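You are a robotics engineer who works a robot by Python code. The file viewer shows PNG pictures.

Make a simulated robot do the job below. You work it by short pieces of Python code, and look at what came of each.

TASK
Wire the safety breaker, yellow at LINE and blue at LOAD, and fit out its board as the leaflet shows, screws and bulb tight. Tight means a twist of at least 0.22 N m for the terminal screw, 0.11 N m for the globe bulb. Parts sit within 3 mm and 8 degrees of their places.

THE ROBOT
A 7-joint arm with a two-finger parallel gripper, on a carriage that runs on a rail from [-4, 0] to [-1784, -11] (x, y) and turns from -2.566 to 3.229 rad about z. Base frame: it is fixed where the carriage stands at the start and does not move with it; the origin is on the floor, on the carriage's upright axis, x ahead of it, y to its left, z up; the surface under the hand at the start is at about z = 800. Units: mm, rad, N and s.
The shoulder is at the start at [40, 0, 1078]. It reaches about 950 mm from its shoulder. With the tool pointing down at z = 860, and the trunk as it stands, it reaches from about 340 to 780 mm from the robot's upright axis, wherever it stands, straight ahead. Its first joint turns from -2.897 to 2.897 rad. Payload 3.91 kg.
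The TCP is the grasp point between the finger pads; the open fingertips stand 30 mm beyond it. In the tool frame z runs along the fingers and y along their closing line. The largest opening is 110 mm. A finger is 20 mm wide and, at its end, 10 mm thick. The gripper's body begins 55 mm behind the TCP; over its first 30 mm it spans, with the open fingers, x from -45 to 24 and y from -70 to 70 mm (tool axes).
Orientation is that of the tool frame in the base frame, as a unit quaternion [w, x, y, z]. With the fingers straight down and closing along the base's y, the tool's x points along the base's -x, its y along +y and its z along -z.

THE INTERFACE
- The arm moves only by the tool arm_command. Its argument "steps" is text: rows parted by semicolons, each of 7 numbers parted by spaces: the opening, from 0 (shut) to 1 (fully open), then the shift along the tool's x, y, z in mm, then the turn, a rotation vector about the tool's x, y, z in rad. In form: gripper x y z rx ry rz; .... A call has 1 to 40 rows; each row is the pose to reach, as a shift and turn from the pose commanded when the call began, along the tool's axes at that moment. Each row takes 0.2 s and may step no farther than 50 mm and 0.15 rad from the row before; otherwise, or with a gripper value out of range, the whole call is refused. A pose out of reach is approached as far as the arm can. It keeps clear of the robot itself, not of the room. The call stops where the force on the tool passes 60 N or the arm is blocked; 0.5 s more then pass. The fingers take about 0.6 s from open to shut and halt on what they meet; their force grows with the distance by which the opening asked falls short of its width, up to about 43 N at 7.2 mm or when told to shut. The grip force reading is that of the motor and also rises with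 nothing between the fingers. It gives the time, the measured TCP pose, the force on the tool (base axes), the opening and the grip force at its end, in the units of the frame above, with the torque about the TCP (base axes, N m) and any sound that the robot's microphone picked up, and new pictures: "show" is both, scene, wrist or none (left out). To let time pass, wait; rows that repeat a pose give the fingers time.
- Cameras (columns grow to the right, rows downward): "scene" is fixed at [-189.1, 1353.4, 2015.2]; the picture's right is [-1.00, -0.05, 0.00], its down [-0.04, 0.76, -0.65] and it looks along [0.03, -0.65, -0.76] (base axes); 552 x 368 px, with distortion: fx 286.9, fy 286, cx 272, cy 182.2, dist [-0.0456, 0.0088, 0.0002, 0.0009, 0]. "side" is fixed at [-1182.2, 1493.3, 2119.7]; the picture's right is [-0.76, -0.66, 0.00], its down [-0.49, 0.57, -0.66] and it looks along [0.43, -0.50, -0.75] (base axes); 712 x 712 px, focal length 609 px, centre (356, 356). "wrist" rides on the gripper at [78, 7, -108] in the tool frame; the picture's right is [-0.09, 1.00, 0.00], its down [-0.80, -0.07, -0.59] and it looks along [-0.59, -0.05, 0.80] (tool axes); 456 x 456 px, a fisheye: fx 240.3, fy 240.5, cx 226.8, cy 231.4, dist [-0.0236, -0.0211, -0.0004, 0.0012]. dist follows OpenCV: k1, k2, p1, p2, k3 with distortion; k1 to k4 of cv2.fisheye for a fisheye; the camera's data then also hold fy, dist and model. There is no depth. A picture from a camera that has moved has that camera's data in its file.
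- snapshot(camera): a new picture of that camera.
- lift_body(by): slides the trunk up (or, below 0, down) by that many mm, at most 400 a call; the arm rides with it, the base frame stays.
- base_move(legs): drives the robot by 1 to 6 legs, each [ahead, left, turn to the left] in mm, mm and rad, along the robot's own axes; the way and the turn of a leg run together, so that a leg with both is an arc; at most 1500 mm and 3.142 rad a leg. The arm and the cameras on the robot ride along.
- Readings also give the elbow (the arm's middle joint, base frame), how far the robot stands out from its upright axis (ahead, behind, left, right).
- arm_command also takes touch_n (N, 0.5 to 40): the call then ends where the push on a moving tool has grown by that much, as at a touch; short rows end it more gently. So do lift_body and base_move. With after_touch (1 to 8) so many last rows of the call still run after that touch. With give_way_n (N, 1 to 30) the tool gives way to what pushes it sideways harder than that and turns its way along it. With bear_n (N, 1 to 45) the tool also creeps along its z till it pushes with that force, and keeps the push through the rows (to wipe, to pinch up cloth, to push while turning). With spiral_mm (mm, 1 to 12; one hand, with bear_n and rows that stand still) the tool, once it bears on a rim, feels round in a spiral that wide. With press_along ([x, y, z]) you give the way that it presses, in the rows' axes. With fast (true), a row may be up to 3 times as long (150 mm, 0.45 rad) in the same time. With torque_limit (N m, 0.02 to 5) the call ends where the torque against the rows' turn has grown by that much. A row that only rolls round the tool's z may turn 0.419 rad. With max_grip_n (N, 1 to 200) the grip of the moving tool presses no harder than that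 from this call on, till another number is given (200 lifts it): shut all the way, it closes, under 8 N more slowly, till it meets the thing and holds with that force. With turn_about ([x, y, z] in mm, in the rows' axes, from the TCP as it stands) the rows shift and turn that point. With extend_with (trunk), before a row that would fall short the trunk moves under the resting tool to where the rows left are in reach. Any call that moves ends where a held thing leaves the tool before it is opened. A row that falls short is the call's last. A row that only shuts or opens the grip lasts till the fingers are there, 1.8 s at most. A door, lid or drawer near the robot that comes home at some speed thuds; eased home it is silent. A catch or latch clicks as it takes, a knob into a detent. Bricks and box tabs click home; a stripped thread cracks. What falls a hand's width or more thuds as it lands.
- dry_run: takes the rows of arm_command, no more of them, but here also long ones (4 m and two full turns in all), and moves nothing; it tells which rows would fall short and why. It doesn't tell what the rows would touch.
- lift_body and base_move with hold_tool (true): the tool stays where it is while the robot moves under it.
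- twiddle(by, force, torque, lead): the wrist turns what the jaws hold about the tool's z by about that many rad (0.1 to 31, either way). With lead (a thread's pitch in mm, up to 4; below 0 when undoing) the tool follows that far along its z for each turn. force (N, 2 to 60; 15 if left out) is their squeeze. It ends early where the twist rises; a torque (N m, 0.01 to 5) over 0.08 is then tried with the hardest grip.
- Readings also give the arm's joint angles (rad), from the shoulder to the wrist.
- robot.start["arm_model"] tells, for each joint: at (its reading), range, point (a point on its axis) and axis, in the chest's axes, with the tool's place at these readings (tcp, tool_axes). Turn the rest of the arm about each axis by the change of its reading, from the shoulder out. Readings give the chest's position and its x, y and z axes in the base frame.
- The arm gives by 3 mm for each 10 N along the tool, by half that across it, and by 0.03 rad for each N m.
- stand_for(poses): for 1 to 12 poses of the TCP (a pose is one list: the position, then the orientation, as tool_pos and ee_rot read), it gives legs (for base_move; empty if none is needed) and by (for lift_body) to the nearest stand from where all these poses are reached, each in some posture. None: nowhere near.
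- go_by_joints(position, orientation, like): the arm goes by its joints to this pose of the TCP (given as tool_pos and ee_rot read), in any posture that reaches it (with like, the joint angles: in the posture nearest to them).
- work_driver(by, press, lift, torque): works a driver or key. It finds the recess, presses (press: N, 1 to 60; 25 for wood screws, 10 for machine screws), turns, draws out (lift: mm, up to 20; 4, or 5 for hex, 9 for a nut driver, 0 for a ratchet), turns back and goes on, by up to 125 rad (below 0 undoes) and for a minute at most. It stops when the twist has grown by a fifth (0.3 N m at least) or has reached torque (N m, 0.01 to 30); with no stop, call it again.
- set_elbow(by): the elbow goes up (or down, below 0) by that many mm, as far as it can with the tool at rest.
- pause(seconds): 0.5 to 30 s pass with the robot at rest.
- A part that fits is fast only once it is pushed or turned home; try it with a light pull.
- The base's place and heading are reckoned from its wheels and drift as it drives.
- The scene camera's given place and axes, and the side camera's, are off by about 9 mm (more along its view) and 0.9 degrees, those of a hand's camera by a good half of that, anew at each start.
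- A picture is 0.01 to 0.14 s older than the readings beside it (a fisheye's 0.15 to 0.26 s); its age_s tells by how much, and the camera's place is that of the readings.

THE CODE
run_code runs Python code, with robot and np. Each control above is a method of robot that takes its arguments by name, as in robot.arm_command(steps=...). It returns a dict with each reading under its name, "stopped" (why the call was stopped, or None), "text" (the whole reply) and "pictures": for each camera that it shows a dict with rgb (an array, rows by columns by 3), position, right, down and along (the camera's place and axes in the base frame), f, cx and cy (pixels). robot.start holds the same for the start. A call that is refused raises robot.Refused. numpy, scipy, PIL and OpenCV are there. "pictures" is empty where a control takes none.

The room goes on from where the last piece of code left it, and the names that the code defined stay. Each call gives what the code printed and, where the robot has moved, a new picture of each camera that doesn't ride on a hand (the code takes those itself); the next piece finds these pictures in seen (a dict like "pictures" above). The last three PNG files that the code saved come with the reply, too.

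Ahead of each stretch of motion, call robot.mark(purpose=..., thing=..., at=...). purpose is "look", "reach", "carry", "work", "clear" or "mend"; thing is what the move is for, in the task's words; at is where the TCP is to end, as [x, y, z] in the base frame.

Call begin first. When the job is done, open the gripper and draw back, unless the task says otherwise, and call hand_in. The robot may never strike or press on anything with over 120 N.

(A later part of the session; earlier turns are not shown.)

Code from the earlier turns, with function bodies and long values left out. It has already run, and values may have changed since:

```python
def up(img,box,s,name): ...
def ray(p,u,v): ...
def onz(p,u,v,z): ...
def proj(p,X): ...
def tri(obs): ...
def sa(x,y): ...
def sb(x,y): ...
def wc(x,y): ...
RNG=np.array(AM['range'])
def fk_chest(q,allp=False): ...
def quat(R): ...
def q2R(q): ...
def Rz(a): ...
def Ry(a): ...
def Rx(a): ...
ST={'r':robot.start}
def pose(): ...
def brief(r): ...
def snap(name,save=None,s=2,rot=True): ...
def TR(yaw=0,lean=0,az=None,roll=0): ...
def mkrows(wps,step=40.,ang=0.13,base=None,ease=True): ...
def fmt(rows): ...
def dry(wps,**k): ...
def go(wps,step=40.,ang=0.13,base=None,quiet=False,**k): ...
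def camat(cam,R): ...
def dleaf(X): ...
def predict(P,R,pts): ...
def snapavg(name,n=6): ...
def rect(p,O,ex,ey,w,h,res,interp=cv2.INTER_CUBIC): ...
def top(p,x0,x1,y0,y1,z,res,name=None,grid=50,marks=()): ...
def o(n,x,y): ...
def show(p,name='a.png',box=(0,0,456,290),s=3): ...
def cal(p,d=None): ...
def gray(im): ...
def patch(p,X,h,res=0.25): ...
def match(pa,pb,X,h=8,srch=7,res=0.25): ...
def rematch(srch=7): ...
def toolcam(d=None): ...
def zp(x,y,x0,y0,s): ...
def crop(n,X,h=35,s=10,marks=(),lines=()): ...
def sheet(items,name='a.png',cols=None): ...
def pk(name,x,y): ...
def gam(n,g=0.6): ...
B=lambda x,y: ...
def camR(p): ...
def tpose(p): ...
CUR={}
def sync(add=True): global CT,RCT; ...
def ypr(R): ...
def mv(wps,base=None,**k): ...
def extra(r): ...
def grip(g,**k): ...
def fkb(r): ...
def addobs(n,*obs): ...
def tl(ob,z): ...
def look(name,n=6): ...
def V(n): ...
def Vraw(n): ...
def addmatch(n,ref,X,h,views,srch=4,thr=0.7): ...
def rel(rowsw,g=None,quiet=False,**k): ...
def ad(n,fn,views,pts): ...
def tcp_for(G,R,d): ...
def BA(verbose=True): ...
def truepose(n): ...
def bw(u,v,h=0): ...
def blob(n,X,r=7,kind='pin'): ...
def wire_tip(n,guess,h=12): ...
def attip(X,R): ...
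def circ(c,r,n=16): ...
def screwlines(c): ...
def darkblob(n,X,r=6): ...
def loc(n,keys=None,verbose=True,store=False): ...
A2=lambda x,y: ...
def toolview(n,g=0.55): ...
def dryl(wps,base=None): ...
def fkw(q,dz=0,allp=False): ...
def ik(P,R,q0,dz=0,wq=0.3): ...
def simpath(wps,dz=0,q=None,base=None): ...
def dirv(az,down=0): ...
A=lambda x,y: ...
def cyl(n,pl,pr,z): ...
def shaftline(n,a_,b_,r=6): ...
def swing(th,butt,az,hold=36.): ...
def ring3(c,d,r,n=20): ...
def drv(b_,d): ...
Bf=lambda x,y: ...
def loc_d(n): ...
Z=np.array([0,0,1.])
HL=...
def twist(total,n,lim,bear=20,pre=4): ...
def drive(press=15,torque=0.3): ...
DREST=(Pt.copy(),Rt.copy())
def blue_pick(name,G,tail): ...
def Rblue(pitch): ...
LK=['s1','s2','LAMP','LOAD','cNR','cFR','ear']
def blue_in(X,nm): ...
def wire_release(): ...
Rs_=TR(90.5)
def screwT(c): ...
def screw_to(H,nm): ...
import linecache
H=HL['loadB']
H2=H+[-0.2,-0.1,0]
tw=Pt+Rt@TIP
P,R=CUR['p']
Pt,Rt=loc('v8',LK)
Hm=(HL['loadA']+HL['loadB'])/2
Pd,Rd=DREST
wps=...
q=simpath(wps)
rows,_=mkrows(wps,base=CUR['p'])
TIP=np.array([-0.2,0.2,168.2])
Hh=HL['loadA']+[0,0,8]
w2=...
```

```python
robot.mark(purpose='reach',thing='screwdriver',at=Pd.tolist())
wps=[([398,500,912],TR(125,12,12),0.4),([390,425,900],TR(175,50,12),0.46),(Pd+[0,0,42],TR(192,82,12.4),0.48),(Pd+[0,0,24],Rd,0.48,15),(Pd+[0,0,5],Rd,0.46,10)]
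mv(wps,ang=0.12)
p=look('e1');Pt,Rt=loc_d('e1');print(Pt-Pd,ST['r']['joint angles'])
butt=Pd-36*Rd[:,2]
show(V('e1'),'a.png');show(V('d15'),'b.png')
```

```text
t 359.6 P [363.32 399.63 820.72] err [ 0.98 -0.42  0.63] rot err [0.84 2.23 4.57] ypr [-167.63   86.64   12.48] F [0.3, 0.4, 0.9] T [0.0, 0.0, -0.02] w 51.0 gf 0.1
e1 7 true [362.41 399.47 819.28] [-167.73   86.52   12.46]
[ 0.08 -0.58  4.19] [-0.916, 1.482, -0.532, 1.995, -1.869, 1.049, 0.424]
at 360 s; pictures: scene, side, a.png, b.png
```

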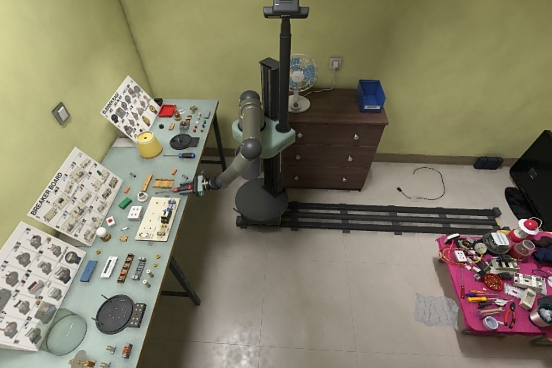

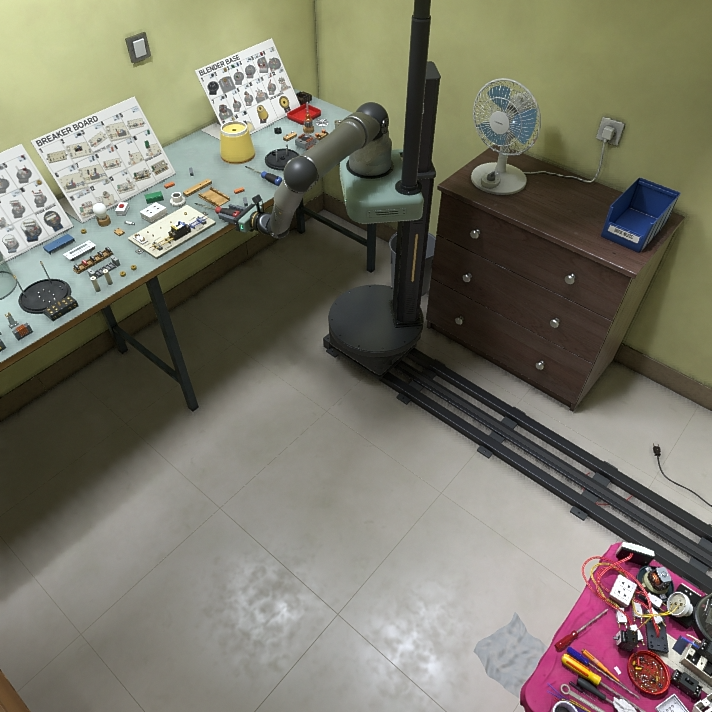

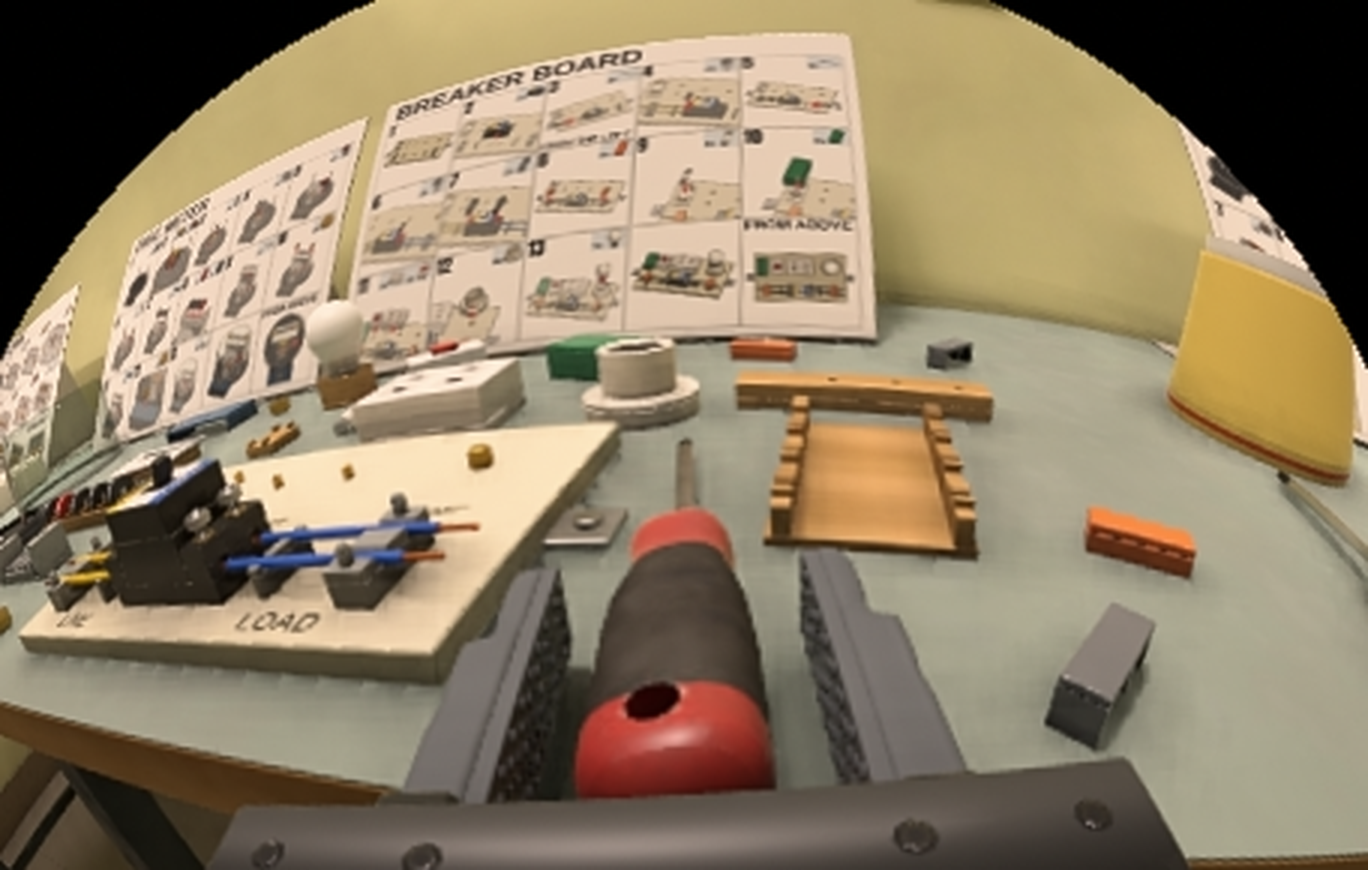

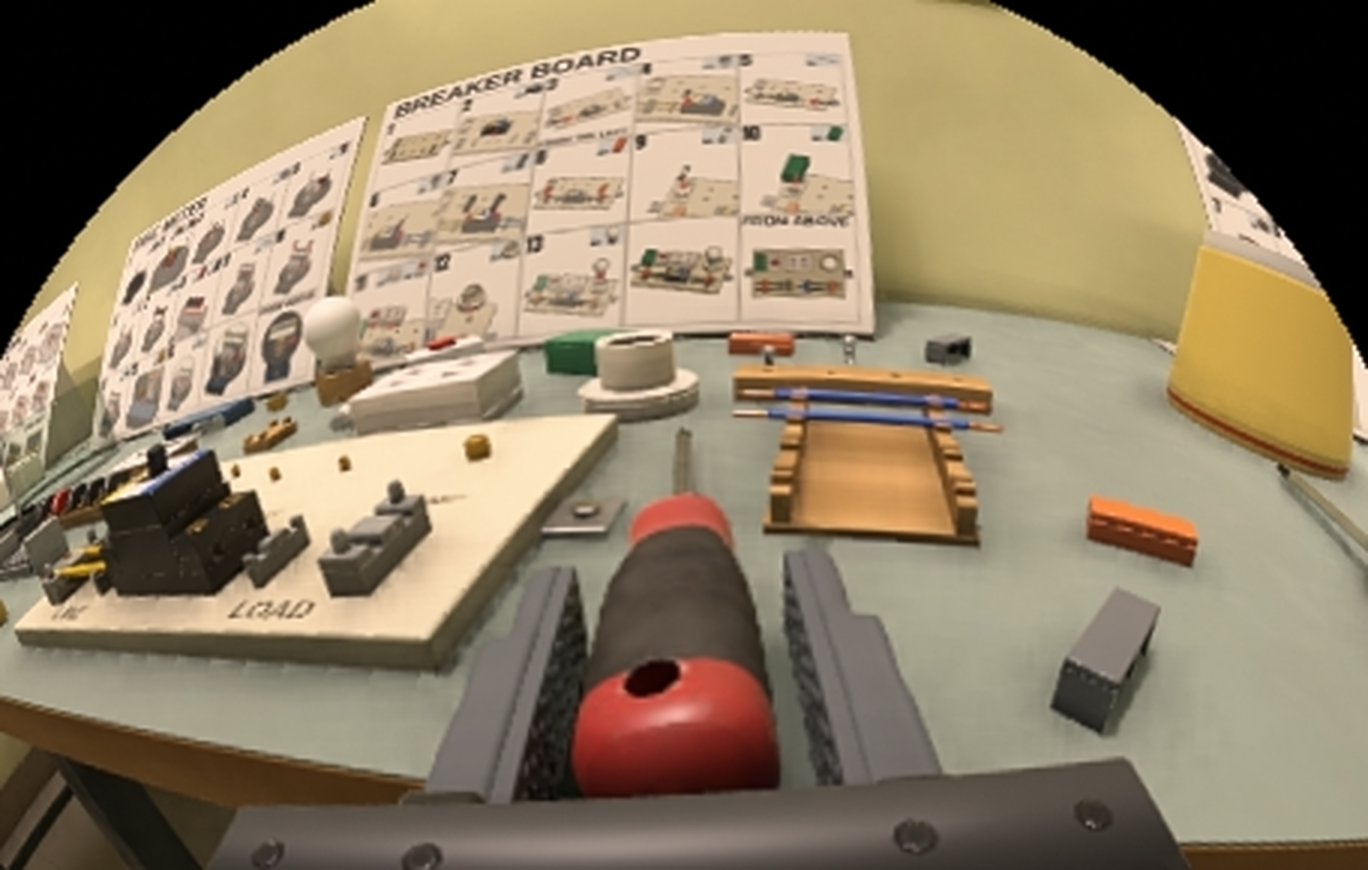

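```python
Rg=TR(192.3,86.85,12.3)
mv([(Pd+[0,0,0.2],Rg,0.4,3)])
grip(0.0,max_grip_n=200)
p=look('e2');Pt,Rt=loc_d('e2');print(Pt-Pd,ST['r']['text'].split('\n')[3:6])
sheet([(toolview('d7',.6),[226,203],dict(h=66,s=5,lines=drv(-36*Z,Z))),(toolview('e2',.6),[226,203],dict(h=66,s=5,lines=drv(-36*Z,Z)))],'b.png')
```

```text
t 360.8 P [363.35 401.59 815.42] err [1.01 1.54 0.14] rot err [ 1.73 -7.87 -5.7 ] ypr [-168.03   87.31   11.97] F [0.4, 0.1, -0.1] T [-0.04, 0.02, -0.02] w 43.8 gf 0.0
t 361.6 P [363.42 401.49 815.5 ] ypr [-168.03   87.29   11.97] F [-0.7, 0.2, 0.2] T [0.0, 0.0, 0.01] w 33.0 gf 43.3
  > mean force: [0.35, 0.26, -0.17]
e2 8 true [362.28 400.04 815.18] [-168.13   87.2    11.92]
[-0.06 -0.01  0.09] ['wrist_force: [-0.4, 0.1, -0.5]', 'mean force: [-0.22, 0.07, 0.18]', 'torque: [0.02, -0.03, -0.03]']
at 362 s; pictures: scene, side, b.png
```

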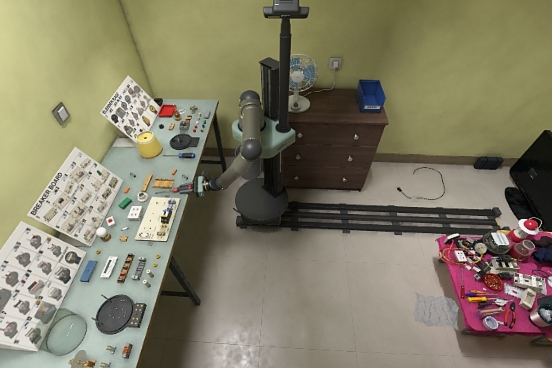

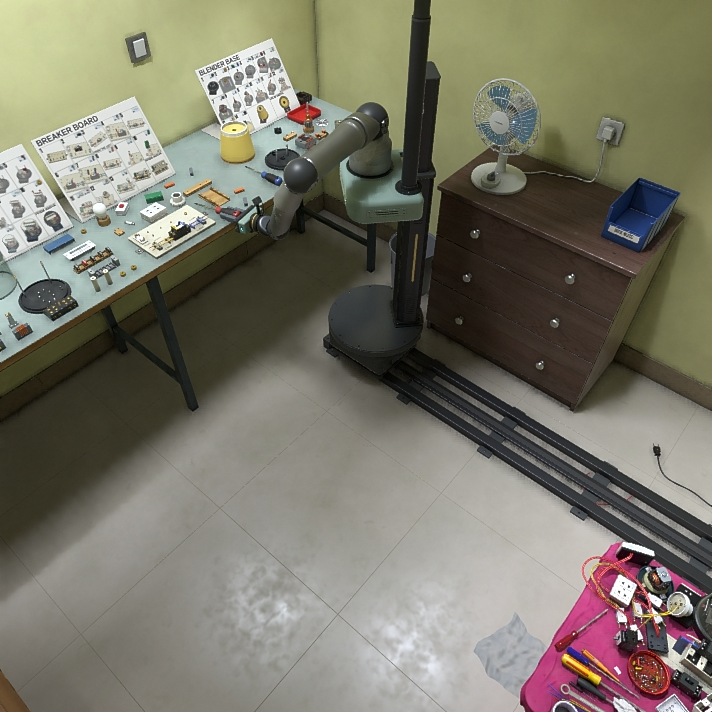

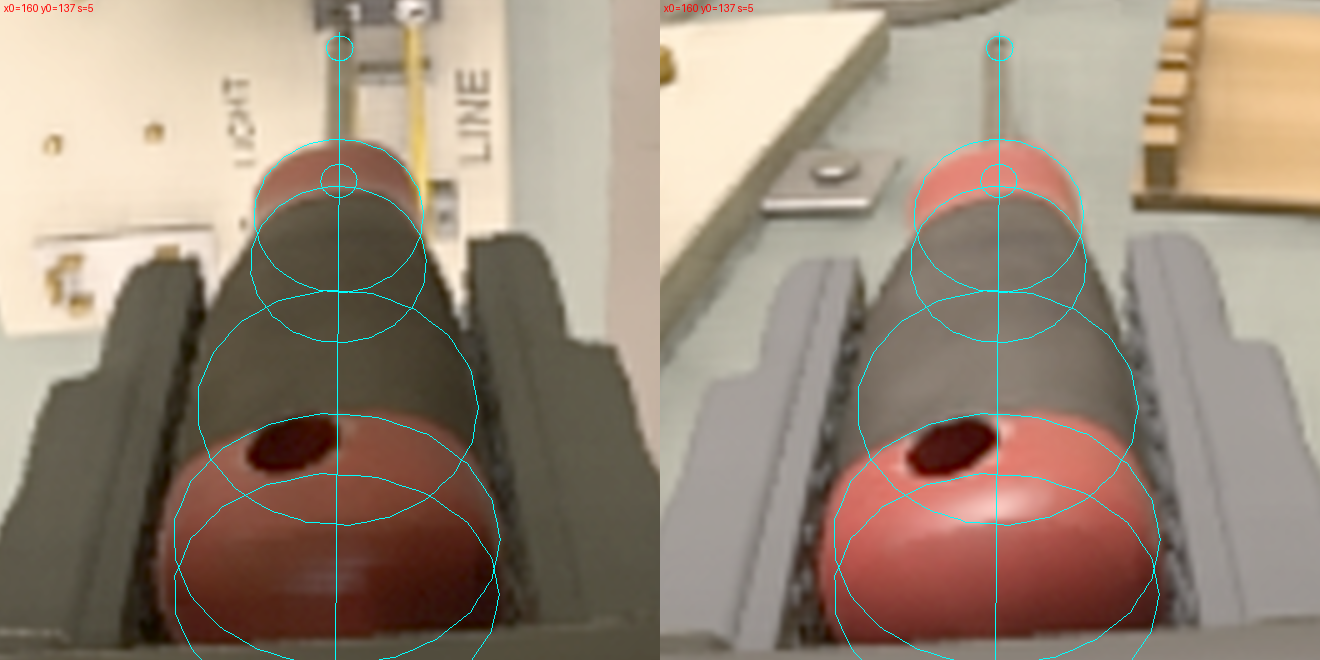

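```python
TIP=np.array([-0.2,-0.2,168.2]);Hh=HL['loadA']+[0,0,8]
robot.mark(purpose='carry',thing='screwdriver',at=attip(Hh+[0,0,7],TR(90.5))[0].tolist())
wps=[(Pt+[0,0,22],Rt,None,22),attip([522,448,872],TR(188,74,15)),attip([480,495,895],TR(160,42,25)),attip([428,552,888],TR(110,8,45)),attip(Hh+[0,0,28],TR(90.5)),attip(Hh+[0,0,9],TR(90.5))+(None,10)]
rows,_=mkrows(wps,base=CUR['p'],ang=0.11);print(len(rows),robot.dry_run(steps=fmt(rows))['text'])
mv(wps,ang=0.11)
p=look('e3');Pt,Rt=loc('e3',['s1','s2','l1','l2','LAMP','LOAD','cNR','cFR','ear']);tw=Pt+Rt@TIP;print('tip',tw-Hh,ST['r']['joint angles'])
sheet([(gam('e3',.7),Hh,dict(h=24,s=15)),(gam('e3',.7),Hh,dict(h=24,s=15,marks=[tw,Hh],lines=[circ(Hh,4.4),circ(HL['loadB']+[0,0,8],4.4)]))],'a.png');show(V('e3'),'b.png')
```

```text
28 every row is in reach
t 368.2 P [ 416.41  565.47 1019.33] err [ 0.26  1.02 -0.47] rot err [-2.64 -2.54  5.39] ypr [ 90.81   0.21 -46.02] F [0.1, -0.2, -1.5] T [-0.02, 0.0, 0.0] w 33.0 gf 42.7
e3 loc {'s1': [0.1, -0.1], 's2': [0.1, -0.2], 'l1': [0.1, -0.1], 'l2': [-3.8, 0.4], 'LAMP': [0.1, -0.1], 'LOAD': [0.2, 0.1], 'cNR': [0.0, 0.1], 'cFR': [-0.4, -0.0]} true [ 416.25  564.86 1019.78] minus reading [-0.14 -0.81  0.35] [ 90.84   0.24 -46.1 ]
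tip [ 0.59 -0.1   8.98] [-0.59, 1.162, -1.122, 1.114, -2.147, -1.388, 2.023]
at 369 s; pictures: scene, side, a.png, b.png
```

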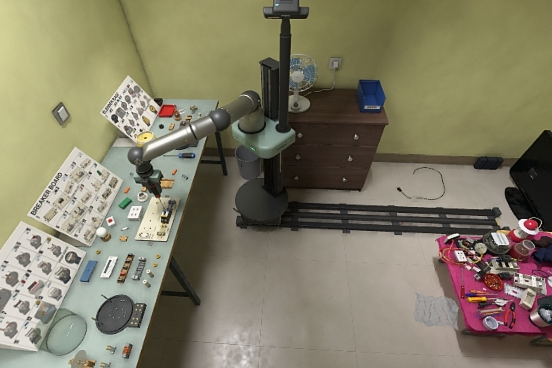

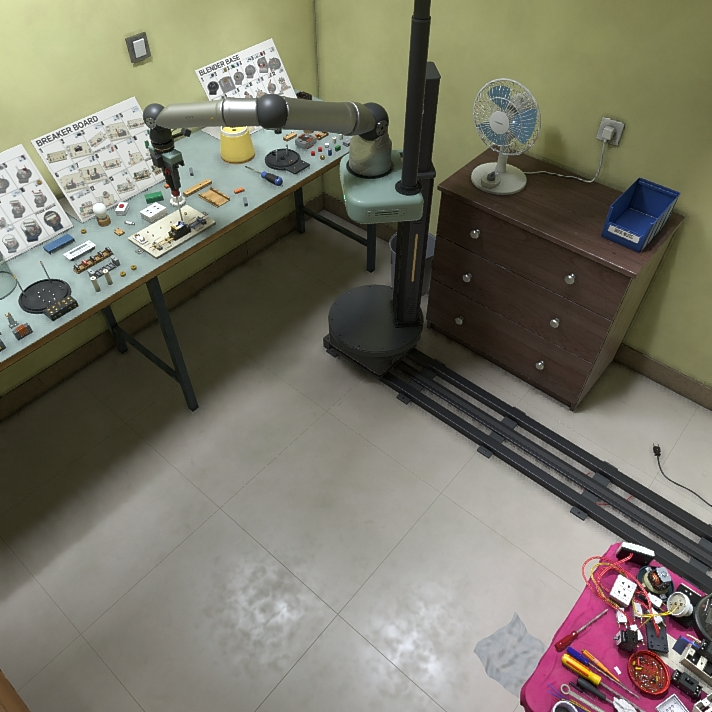

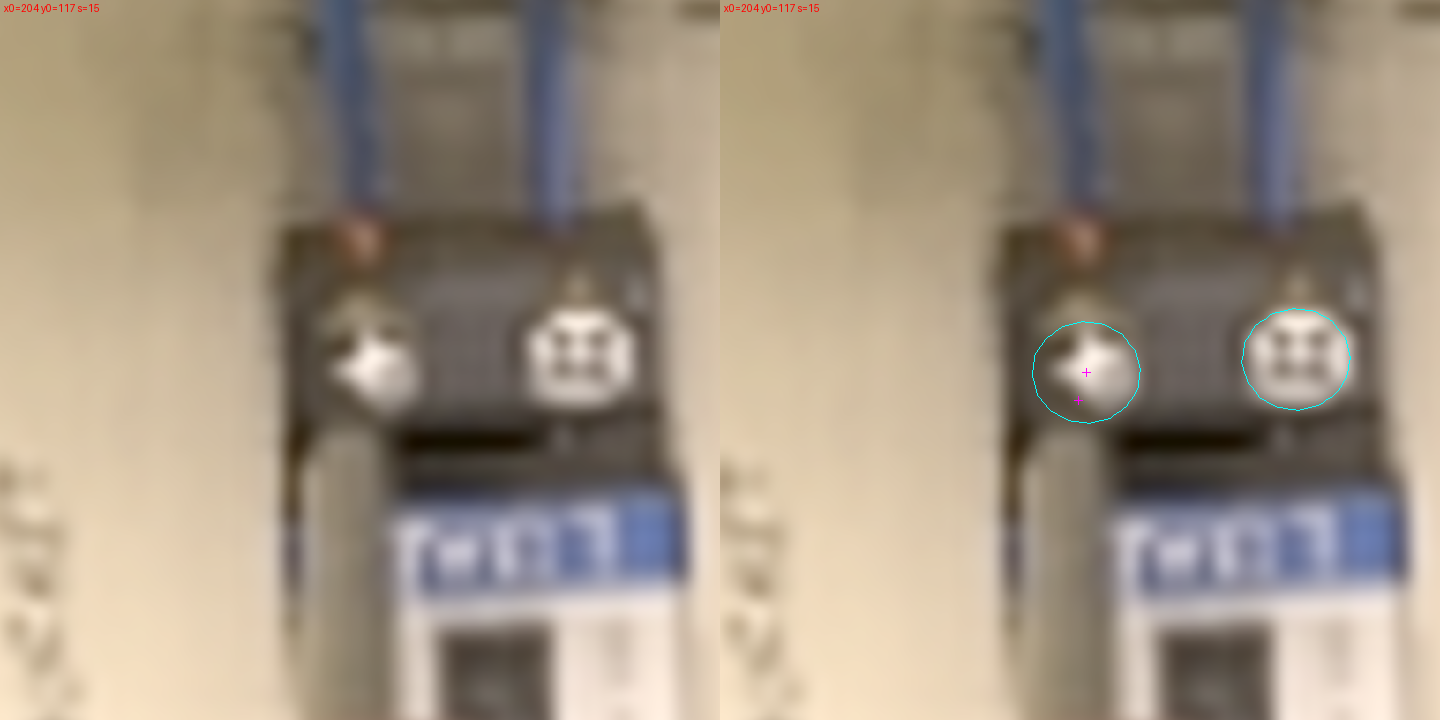

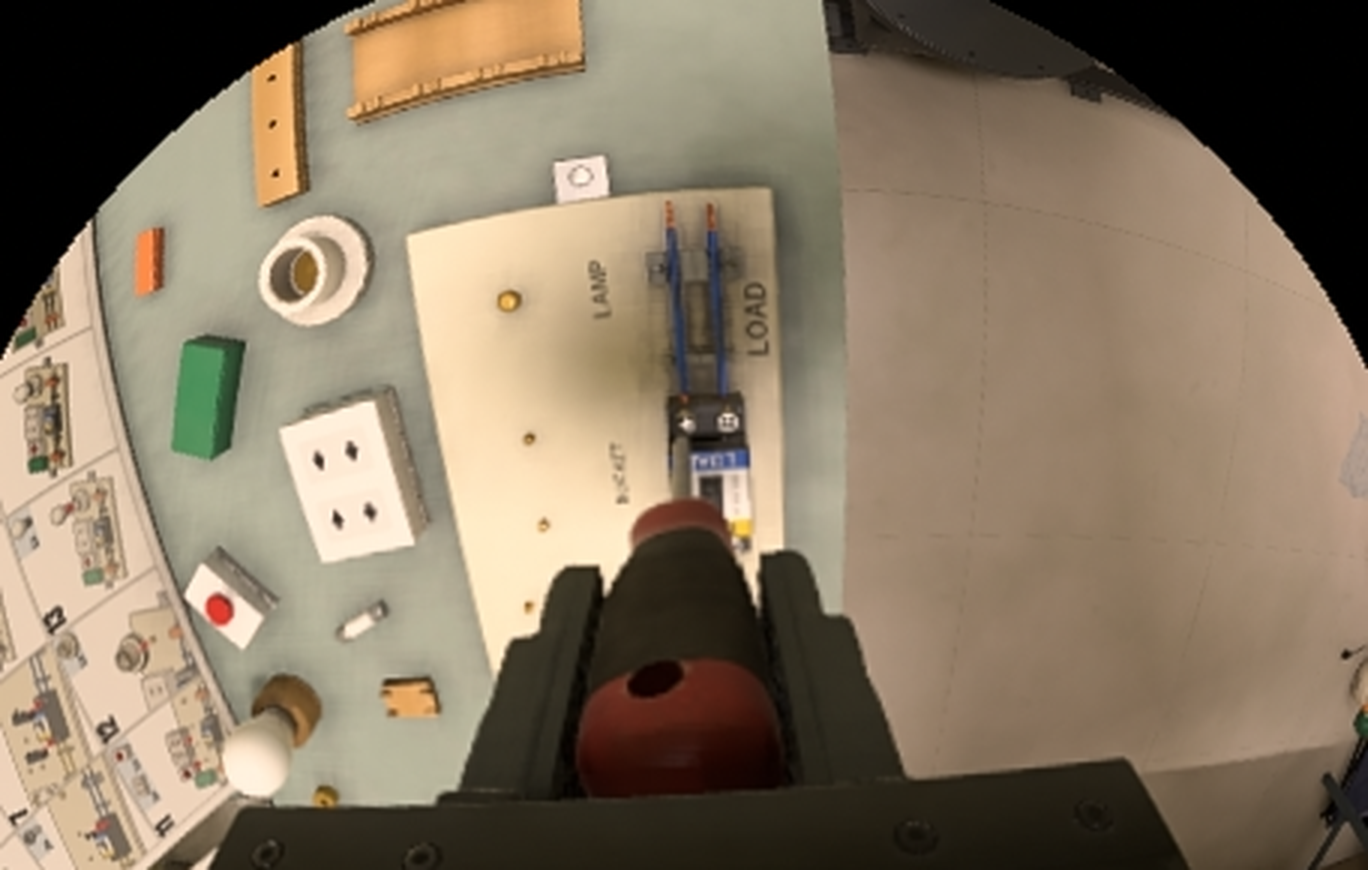

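```python
Ls=[[ [0,0,60],[0,0,168.2] ],circ([0,0,158],3),circ([0,0,100],3)]
sheet([(toolview(n,.7),[227,155],dict(h=20,s=9,lines=Ls)) for n in('d6','d7','e2','e3')],'a.png',cols=4)
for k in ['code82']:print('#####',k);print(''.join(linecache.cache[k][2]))
```

```text
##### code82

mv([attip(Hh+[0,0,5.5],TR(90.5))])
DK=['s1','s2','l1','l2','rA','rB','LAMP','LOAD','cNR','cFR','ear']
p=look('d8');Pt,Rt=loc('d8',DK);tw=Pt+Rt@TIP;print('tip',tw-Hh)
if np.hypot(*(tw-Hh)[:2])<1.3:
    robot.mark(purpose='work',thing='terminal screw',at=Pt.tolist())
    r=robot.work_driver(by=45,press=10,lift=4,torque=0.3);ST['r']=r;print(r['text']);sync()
at 369 s; pictures: a.png
```

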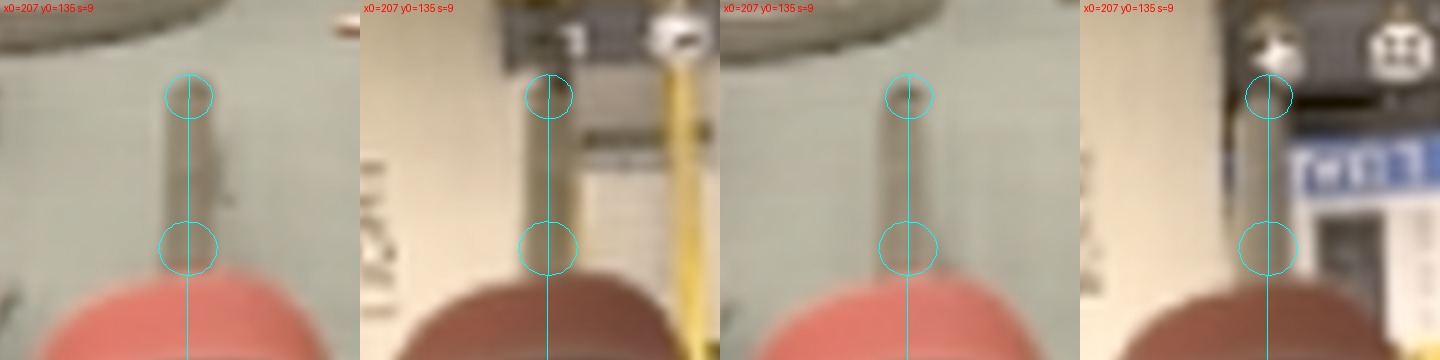

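```python
TIP=np.array([-1.2,-0.75,168.2]);Hh=HL['loadA']+[0,-0.2,8]
mv([attip(Hh+[0,0,5.5],TR(90.5))])
DK=['s1','s2','l1','LAMP','LOAD','cNR','cFR','ear']
p=look('e4');Pt,Rt=loc('e4',DK);tw=Pt+Rt@TIP;print('tip',tw-Hh)
if np.hypot(*(tw-Hh)[:2])<1.2:
    robot.mark(purpose='work',thing='terminal screw',at=Pt.tolist())
    r=drive()
```

```text
t 369.2 P [ 415.83  563.18 1015.87] err [ 0.22 -0.06 -0.43] rot err [ 3.66  4.82 -2.75] ypr [ 90.34   0.35 142.72] F [0.1, 0.3, -0.6] T [-0.01, 0.0, 0.01] w 33.0 gf 42.4
e4 loc {'s1': [0.0, 0.1], 's2': [-0.0, -0.2], 'l1': [-0.0, -0.0], 'LAMP': [0.1, -0.1], 'LOAD': [0.2, 0.1], 'cNR': [0.2, 0.0], 'cFR': [-0.4, 0.2]} true [ 415.11  563.88 1016.18] minus reading [-0.78  0.72  0.52] [ 90.34   0.37 146.13]
tip [-1.41  1.24  5.38]
at 370 s; pictures: scene, side
```

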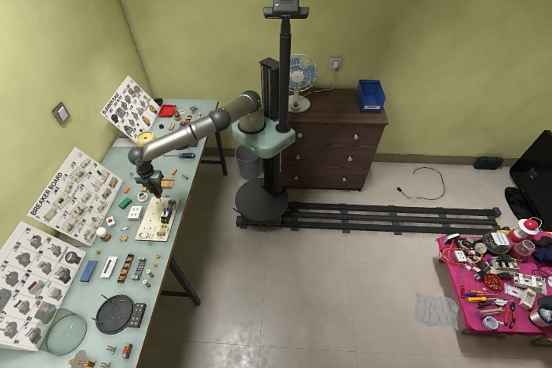

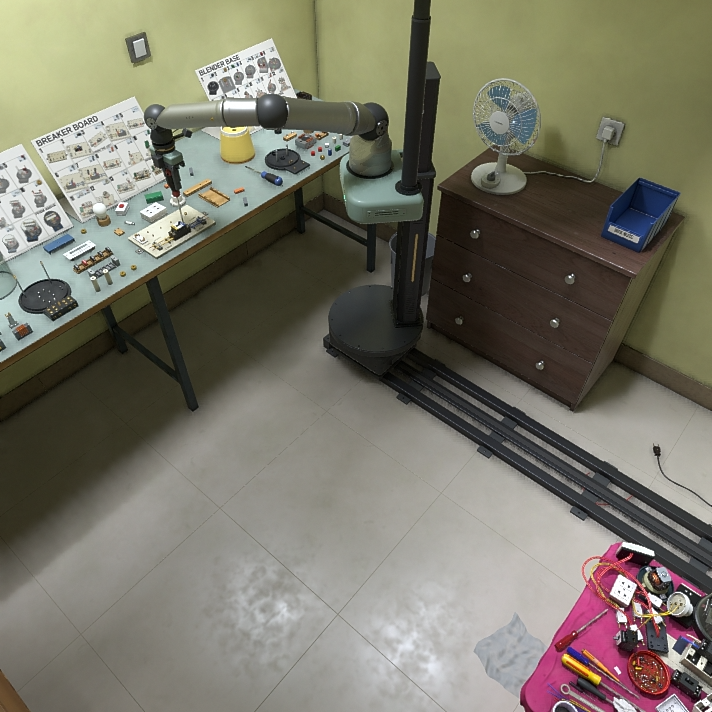

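```python
rel([(1.2,-1.05,0)])
p=look('e5');Pt,Rt=loc('e5',DK);tw=Pt+Rt@TIP;print('tip',tw-Hh)
if np.hypot(*(tw-Hh)[:2])<1.3:
    robot.mark(purpose='work',thing='terminal screw',at=Pt.tolist())
    r=drive()
```

```text
t 370.1 P [ 416.32  562.46 1015.2 ] ypr [ 90.38   0.47 140.24] F [0.9, 0.2, -1.5] T [-0.03, -0.02, 0.0] w 33.0 gf 43.1
e5 loc {'s1': [-0.1, 0.1], 's2': [-0.1, 0.0], 'l1': [-0.0, -0.2], 'LAMP': [0.1, -0.1], 'LOAD': [0.2, 0.1], 'cNR': [0.1, 0.0], 'cFR': [-0.4, 0.1]} true [ 416.34  562.71 1015.8 ] minus reading [0.2  0.26 0.61] [ 90.37   0.46 139.36]
tip [-0.29  0.34  5.01]
t 431.8 [414.6, 562.7, 1011.1] [ 65.13   0.61 176.6 ] T [0.0, -0.02, 0.03] w 33.0 j7 2.407
  > turned: 8.43
t 468.2 [414.7, 564.5, 1004.7] [  96.72    0.61 -113.06] T [0.08, -0.03, -0.01] w 32.9 j7 1.876
  STOP: the twist has grown
  > turned: 13.544
  > stopped: the twist has grown
at 468 s; pictures: scene, side
```

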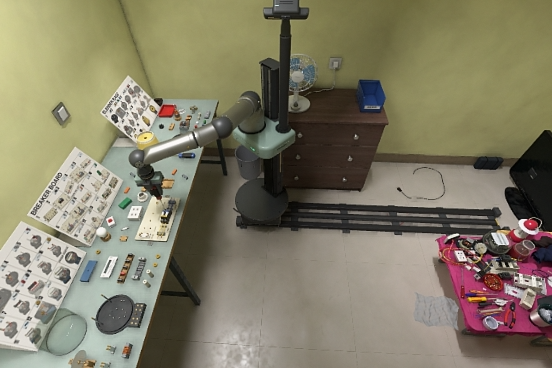

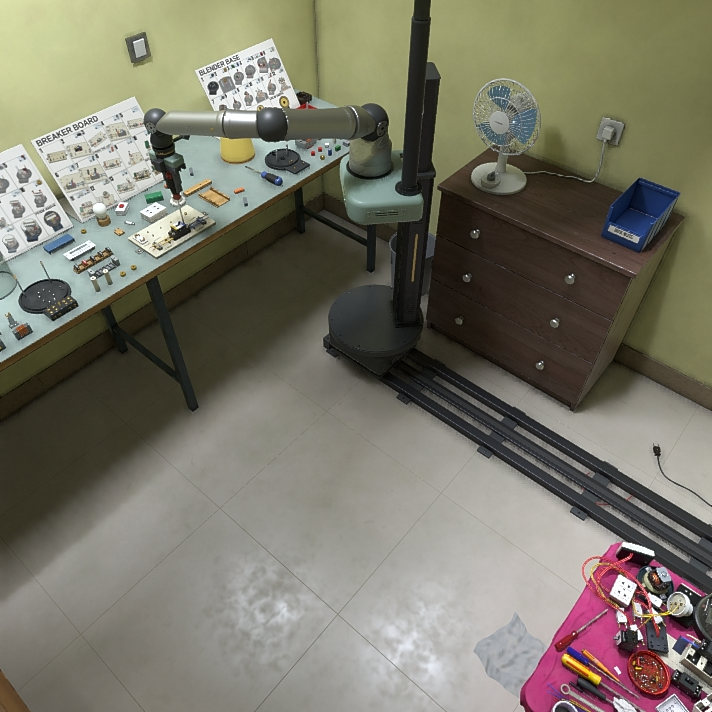

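```python
r=twist(0.6,15,0.27,pre=5)
p=snapavg('e6');Pt,Rt=loc('e6',DK);twA=Pt+Rt@TIP;print('tip',twA,twA-Hh)
sheet([(gam('e6',.7),Hh,dict(h=30,s=12)),(toolview('e6',.6),[226,203],dict(h=60,s=6,lines=drv(-36*Z,Z)))],'a.png')
```

```text
t 470.9 P [ 418.22  564.14 1004.27] rolled 0.150 F [-0.7, -1.0, 1.4] T [-0.09, 0.09, 0.11] w 32.9 j7 2.019
  STOP: stopped in row 11: the torque grew by the amount asked; the commanded pose is now the measured one
  > stopped in row 11: the torque grew by the amount asked; the commanded pose is now the measured one
e6 loc {'s1': [0.1, 0.2], 's2': [0.3, 0.2], 'l1': [0.5, -1.7], 'LAMP': [-0.0, 0.1], 'LOAD': [0.2, 0.0], 'cNR': [0.0, -0.2], 'cFR': [-0.7, 0.3], 'ear': [-0.4, -0.3]} true [ 416.26  564.84 1004.91] minus reading [-1.96  0.7   0.64] [  88.2     0.62 -133.63]
tip [415.79 564.69 836.7 ] [-0.56  0.24 -5.9 ]
at 471 s; pictures: scene, side, a.png
```

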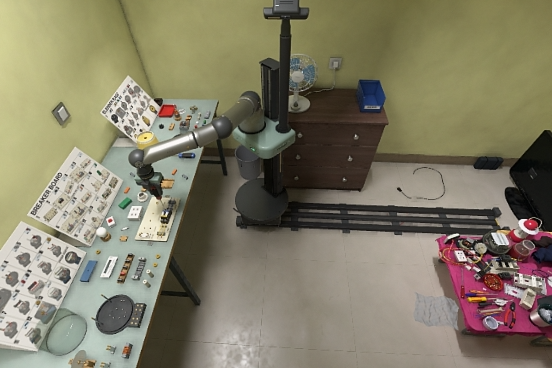

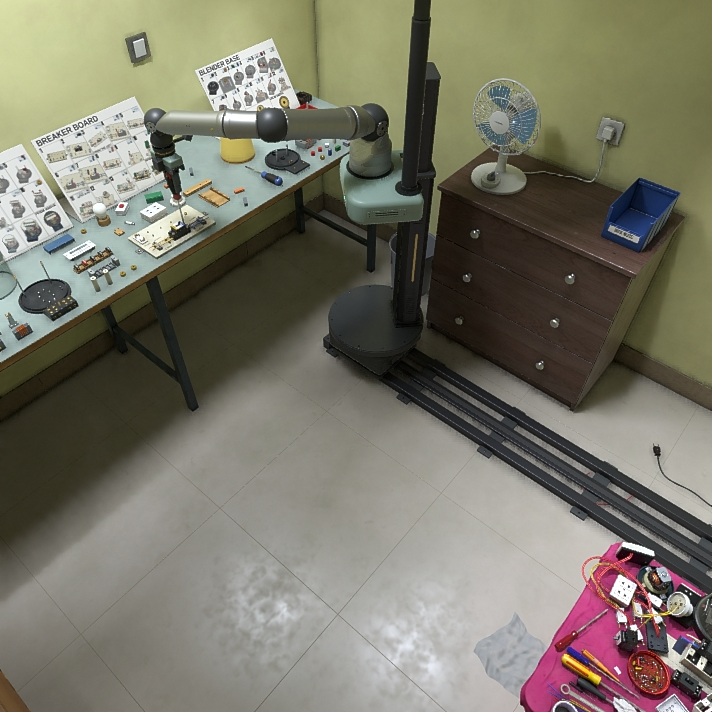

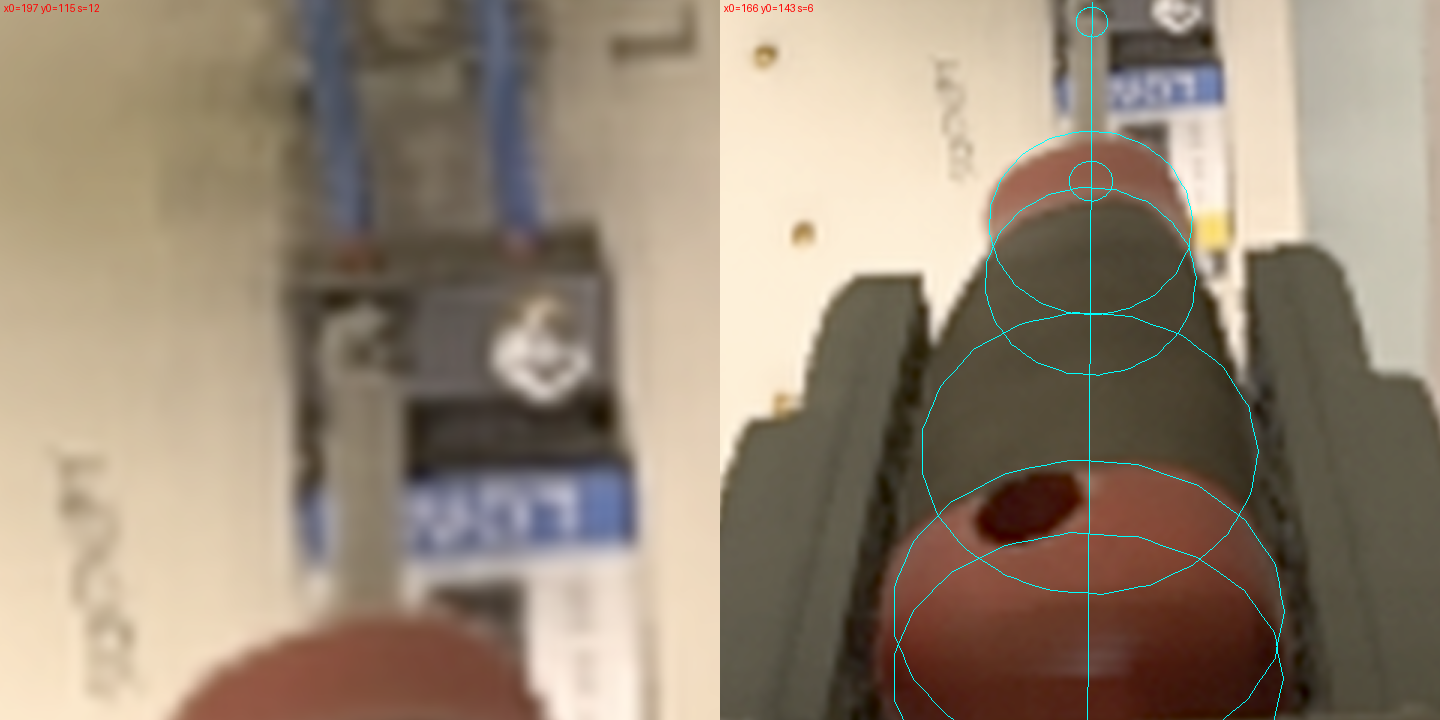

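```python
yw=ypr(Rt)[0]+3.5;Rv=TR(yw)
HB=(twA+np.array([*Hh[:2],0]))/2+[-17.05,-0.2,0];HB[2]=842.6
robot.mark(purpose='carry',thing='screwdriver',at=attip(HB+[0,0,5],Rv)[0].tolist())
mv([(Pt,Rz(np.radians(3.5))@Rt),attip(twA+[0,0,12],Rv)+(None,6),attip(HB+[0,0,5.5],Rv)+(None,9)])
p=look('e7');Pt,Rt=loc('e7',DK);tw=Pt+Rt@TIP;print('tip',tw-HB)
sheet([(gam('e7',.7),HB,dict(h=24,s=15)),(gam('e7',.7),HB,dict(h=24,s=15,marks=[tw,HB],lines=[circ(HB,4.4),circ(twA+[0,0,3.3],4.4)]))],'a.png')
```

```text
t 472.6 P [ 400.12  562.52 1015.36] err [ 1.81 -0.63 -0.94] rot err [  3.1    2.76 -10.35] ypr [ 91.1    0.24 131.46] F [-0.3, 0.7, -1.4] T [-0.01, -0.03, -0.03] w 32.9 gf 42.7
e7 loc {'s1': [0.2, 0.0], 's2': [0.1, 0.0], 'l1': [0.1, -0.1], 'LAMP': [0.0, -0.0], 'LOAD': [0.1, 0.0], 'cNR': [0.1, 0.1], 'cFR': [-0.2, 0.2], 'ear': [-0.3, -0.2]} true [ 399.35  562.97 1015.51] minus reading [-0.94  0.43  0.15] [ 91.13   0.27 133.87]
tip [0.51 0.39 4.72]
at 473 s; pictures: scene, side, a.png
```

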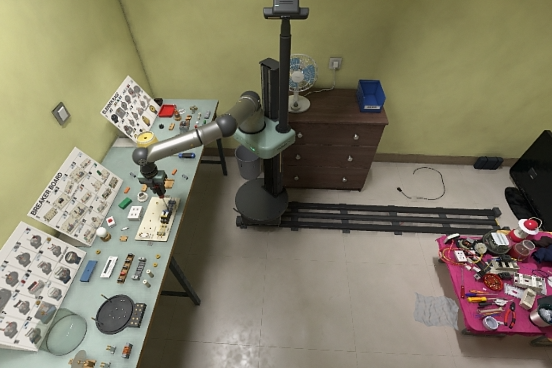

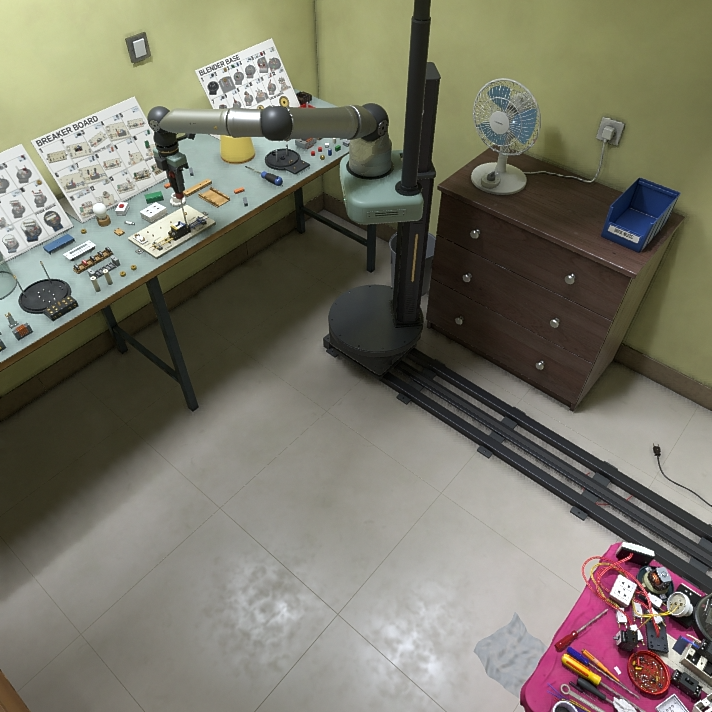

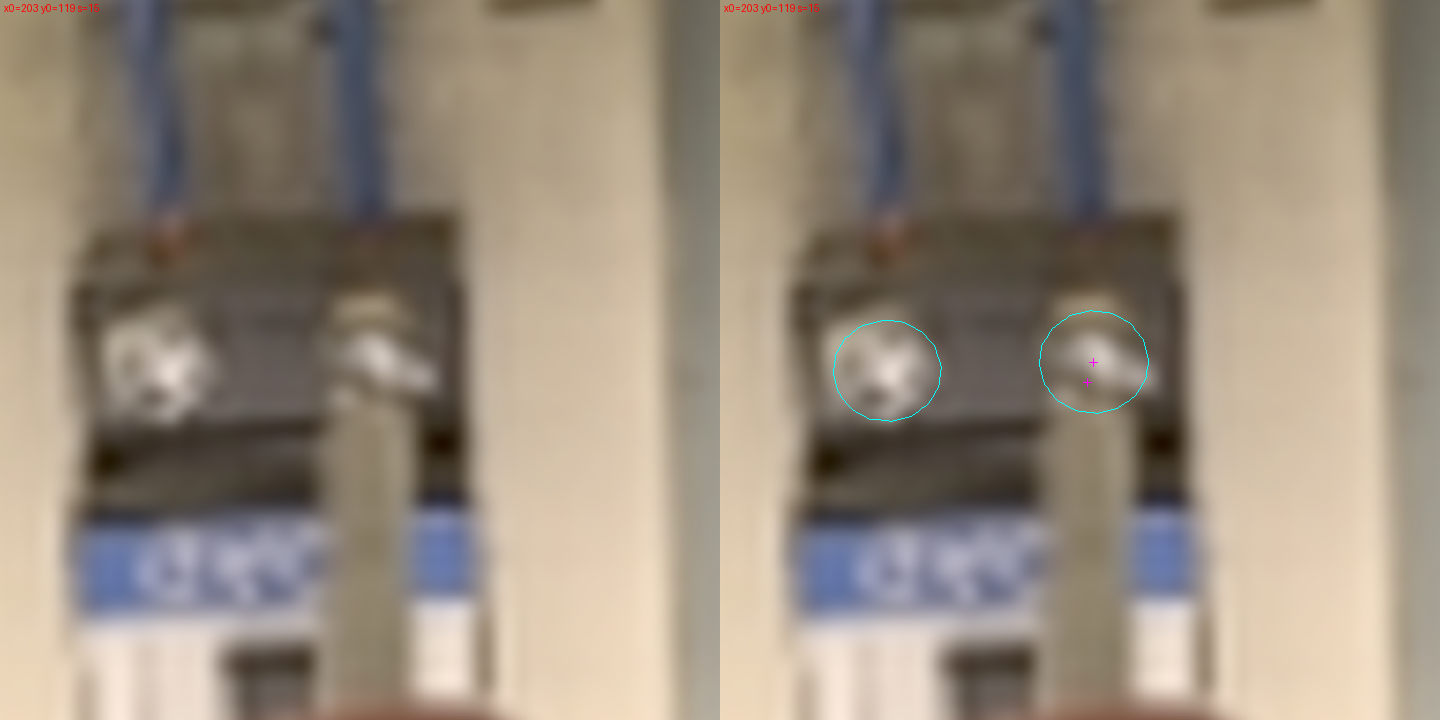

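```python
robot.mark(purpose='work',thing='terminal screw',at=Pt.tolist())
r=drive()
```

```text
t 530.4 [398.0, 563.7, 1012.6] [  72.44    0.35 -174.17] T [0.0, -0.02, 0.0] w 32.9 j7 2.276
  > turned: 17.767
t 552.7 [401.4, 561.8, 1005.5] [164.74   0.25 100.38] T [-0.03, -0.04, 0.02] w 32.9 j7 0.703
  STOP: the twist has grown
  > turned: 7.924
  > stopped: the twist has grown
at 553 s; pictures: scene, side
```

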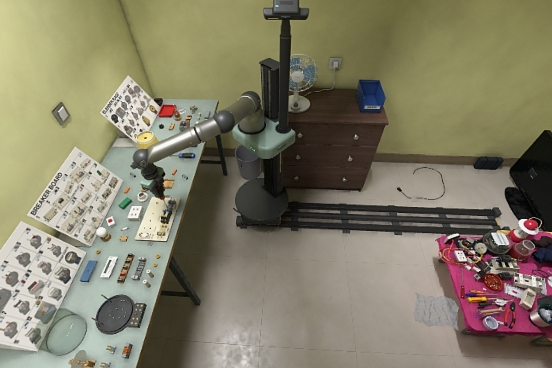

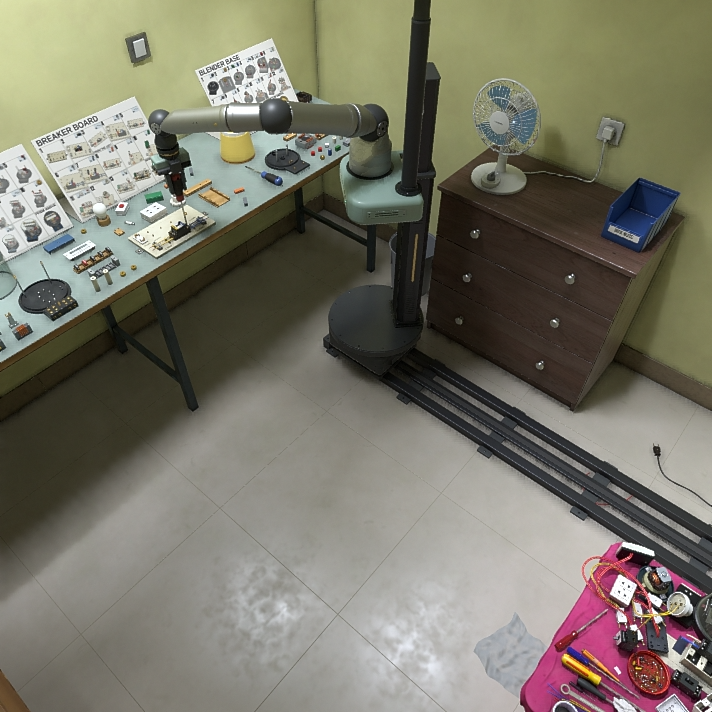

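```python
r=twist(0.6,15,0.27,pre=5)
p=snapavg('e8',10);Pt,Rt=loc('e8',['s1','s2','l1','l2','lpin']);twB=Pt+Rt@TIP;print('tip',twB,twB-HB)
show(V('e8'),'b.png')
sheet([(gam('e8',.7),HB,dict(h=30,s=12)),(toolview('e8',.6),[226,203],dict(h=60,s=6,lines=drv(-36*Z,Z)))],'a.png')
```

```text
t 555.0 P [ 401.5   563.51 1004.02] rolled 0.101 F [-1.1, -0.5, 3.4] T [-0.15, 0.12, 0.09] w 32.9 j7 0.81
  STOP: stopped in row 10: the torque grew by the amount asked; the commanded pose is now the measured one
  > stopped in row 10: the torque grew by the amount asked; the commanded pose is now the measured one
e8 loc {'s1': [-0.1, -0.0], 's2': [0.0, 0.1], 'l1': [-0.1, 0.1], 'l2': [0.1, -0.0]} true [ 400.16  564.62 1004.84] minus reading [-1.34  1.11  0.82] [ 158.99    0.26 -136.65]
tip [398.75 565.22 836.64] [-0.27  0.85 -5.96]
at 555 s; pictures: scene, side, b.png, a.png
```

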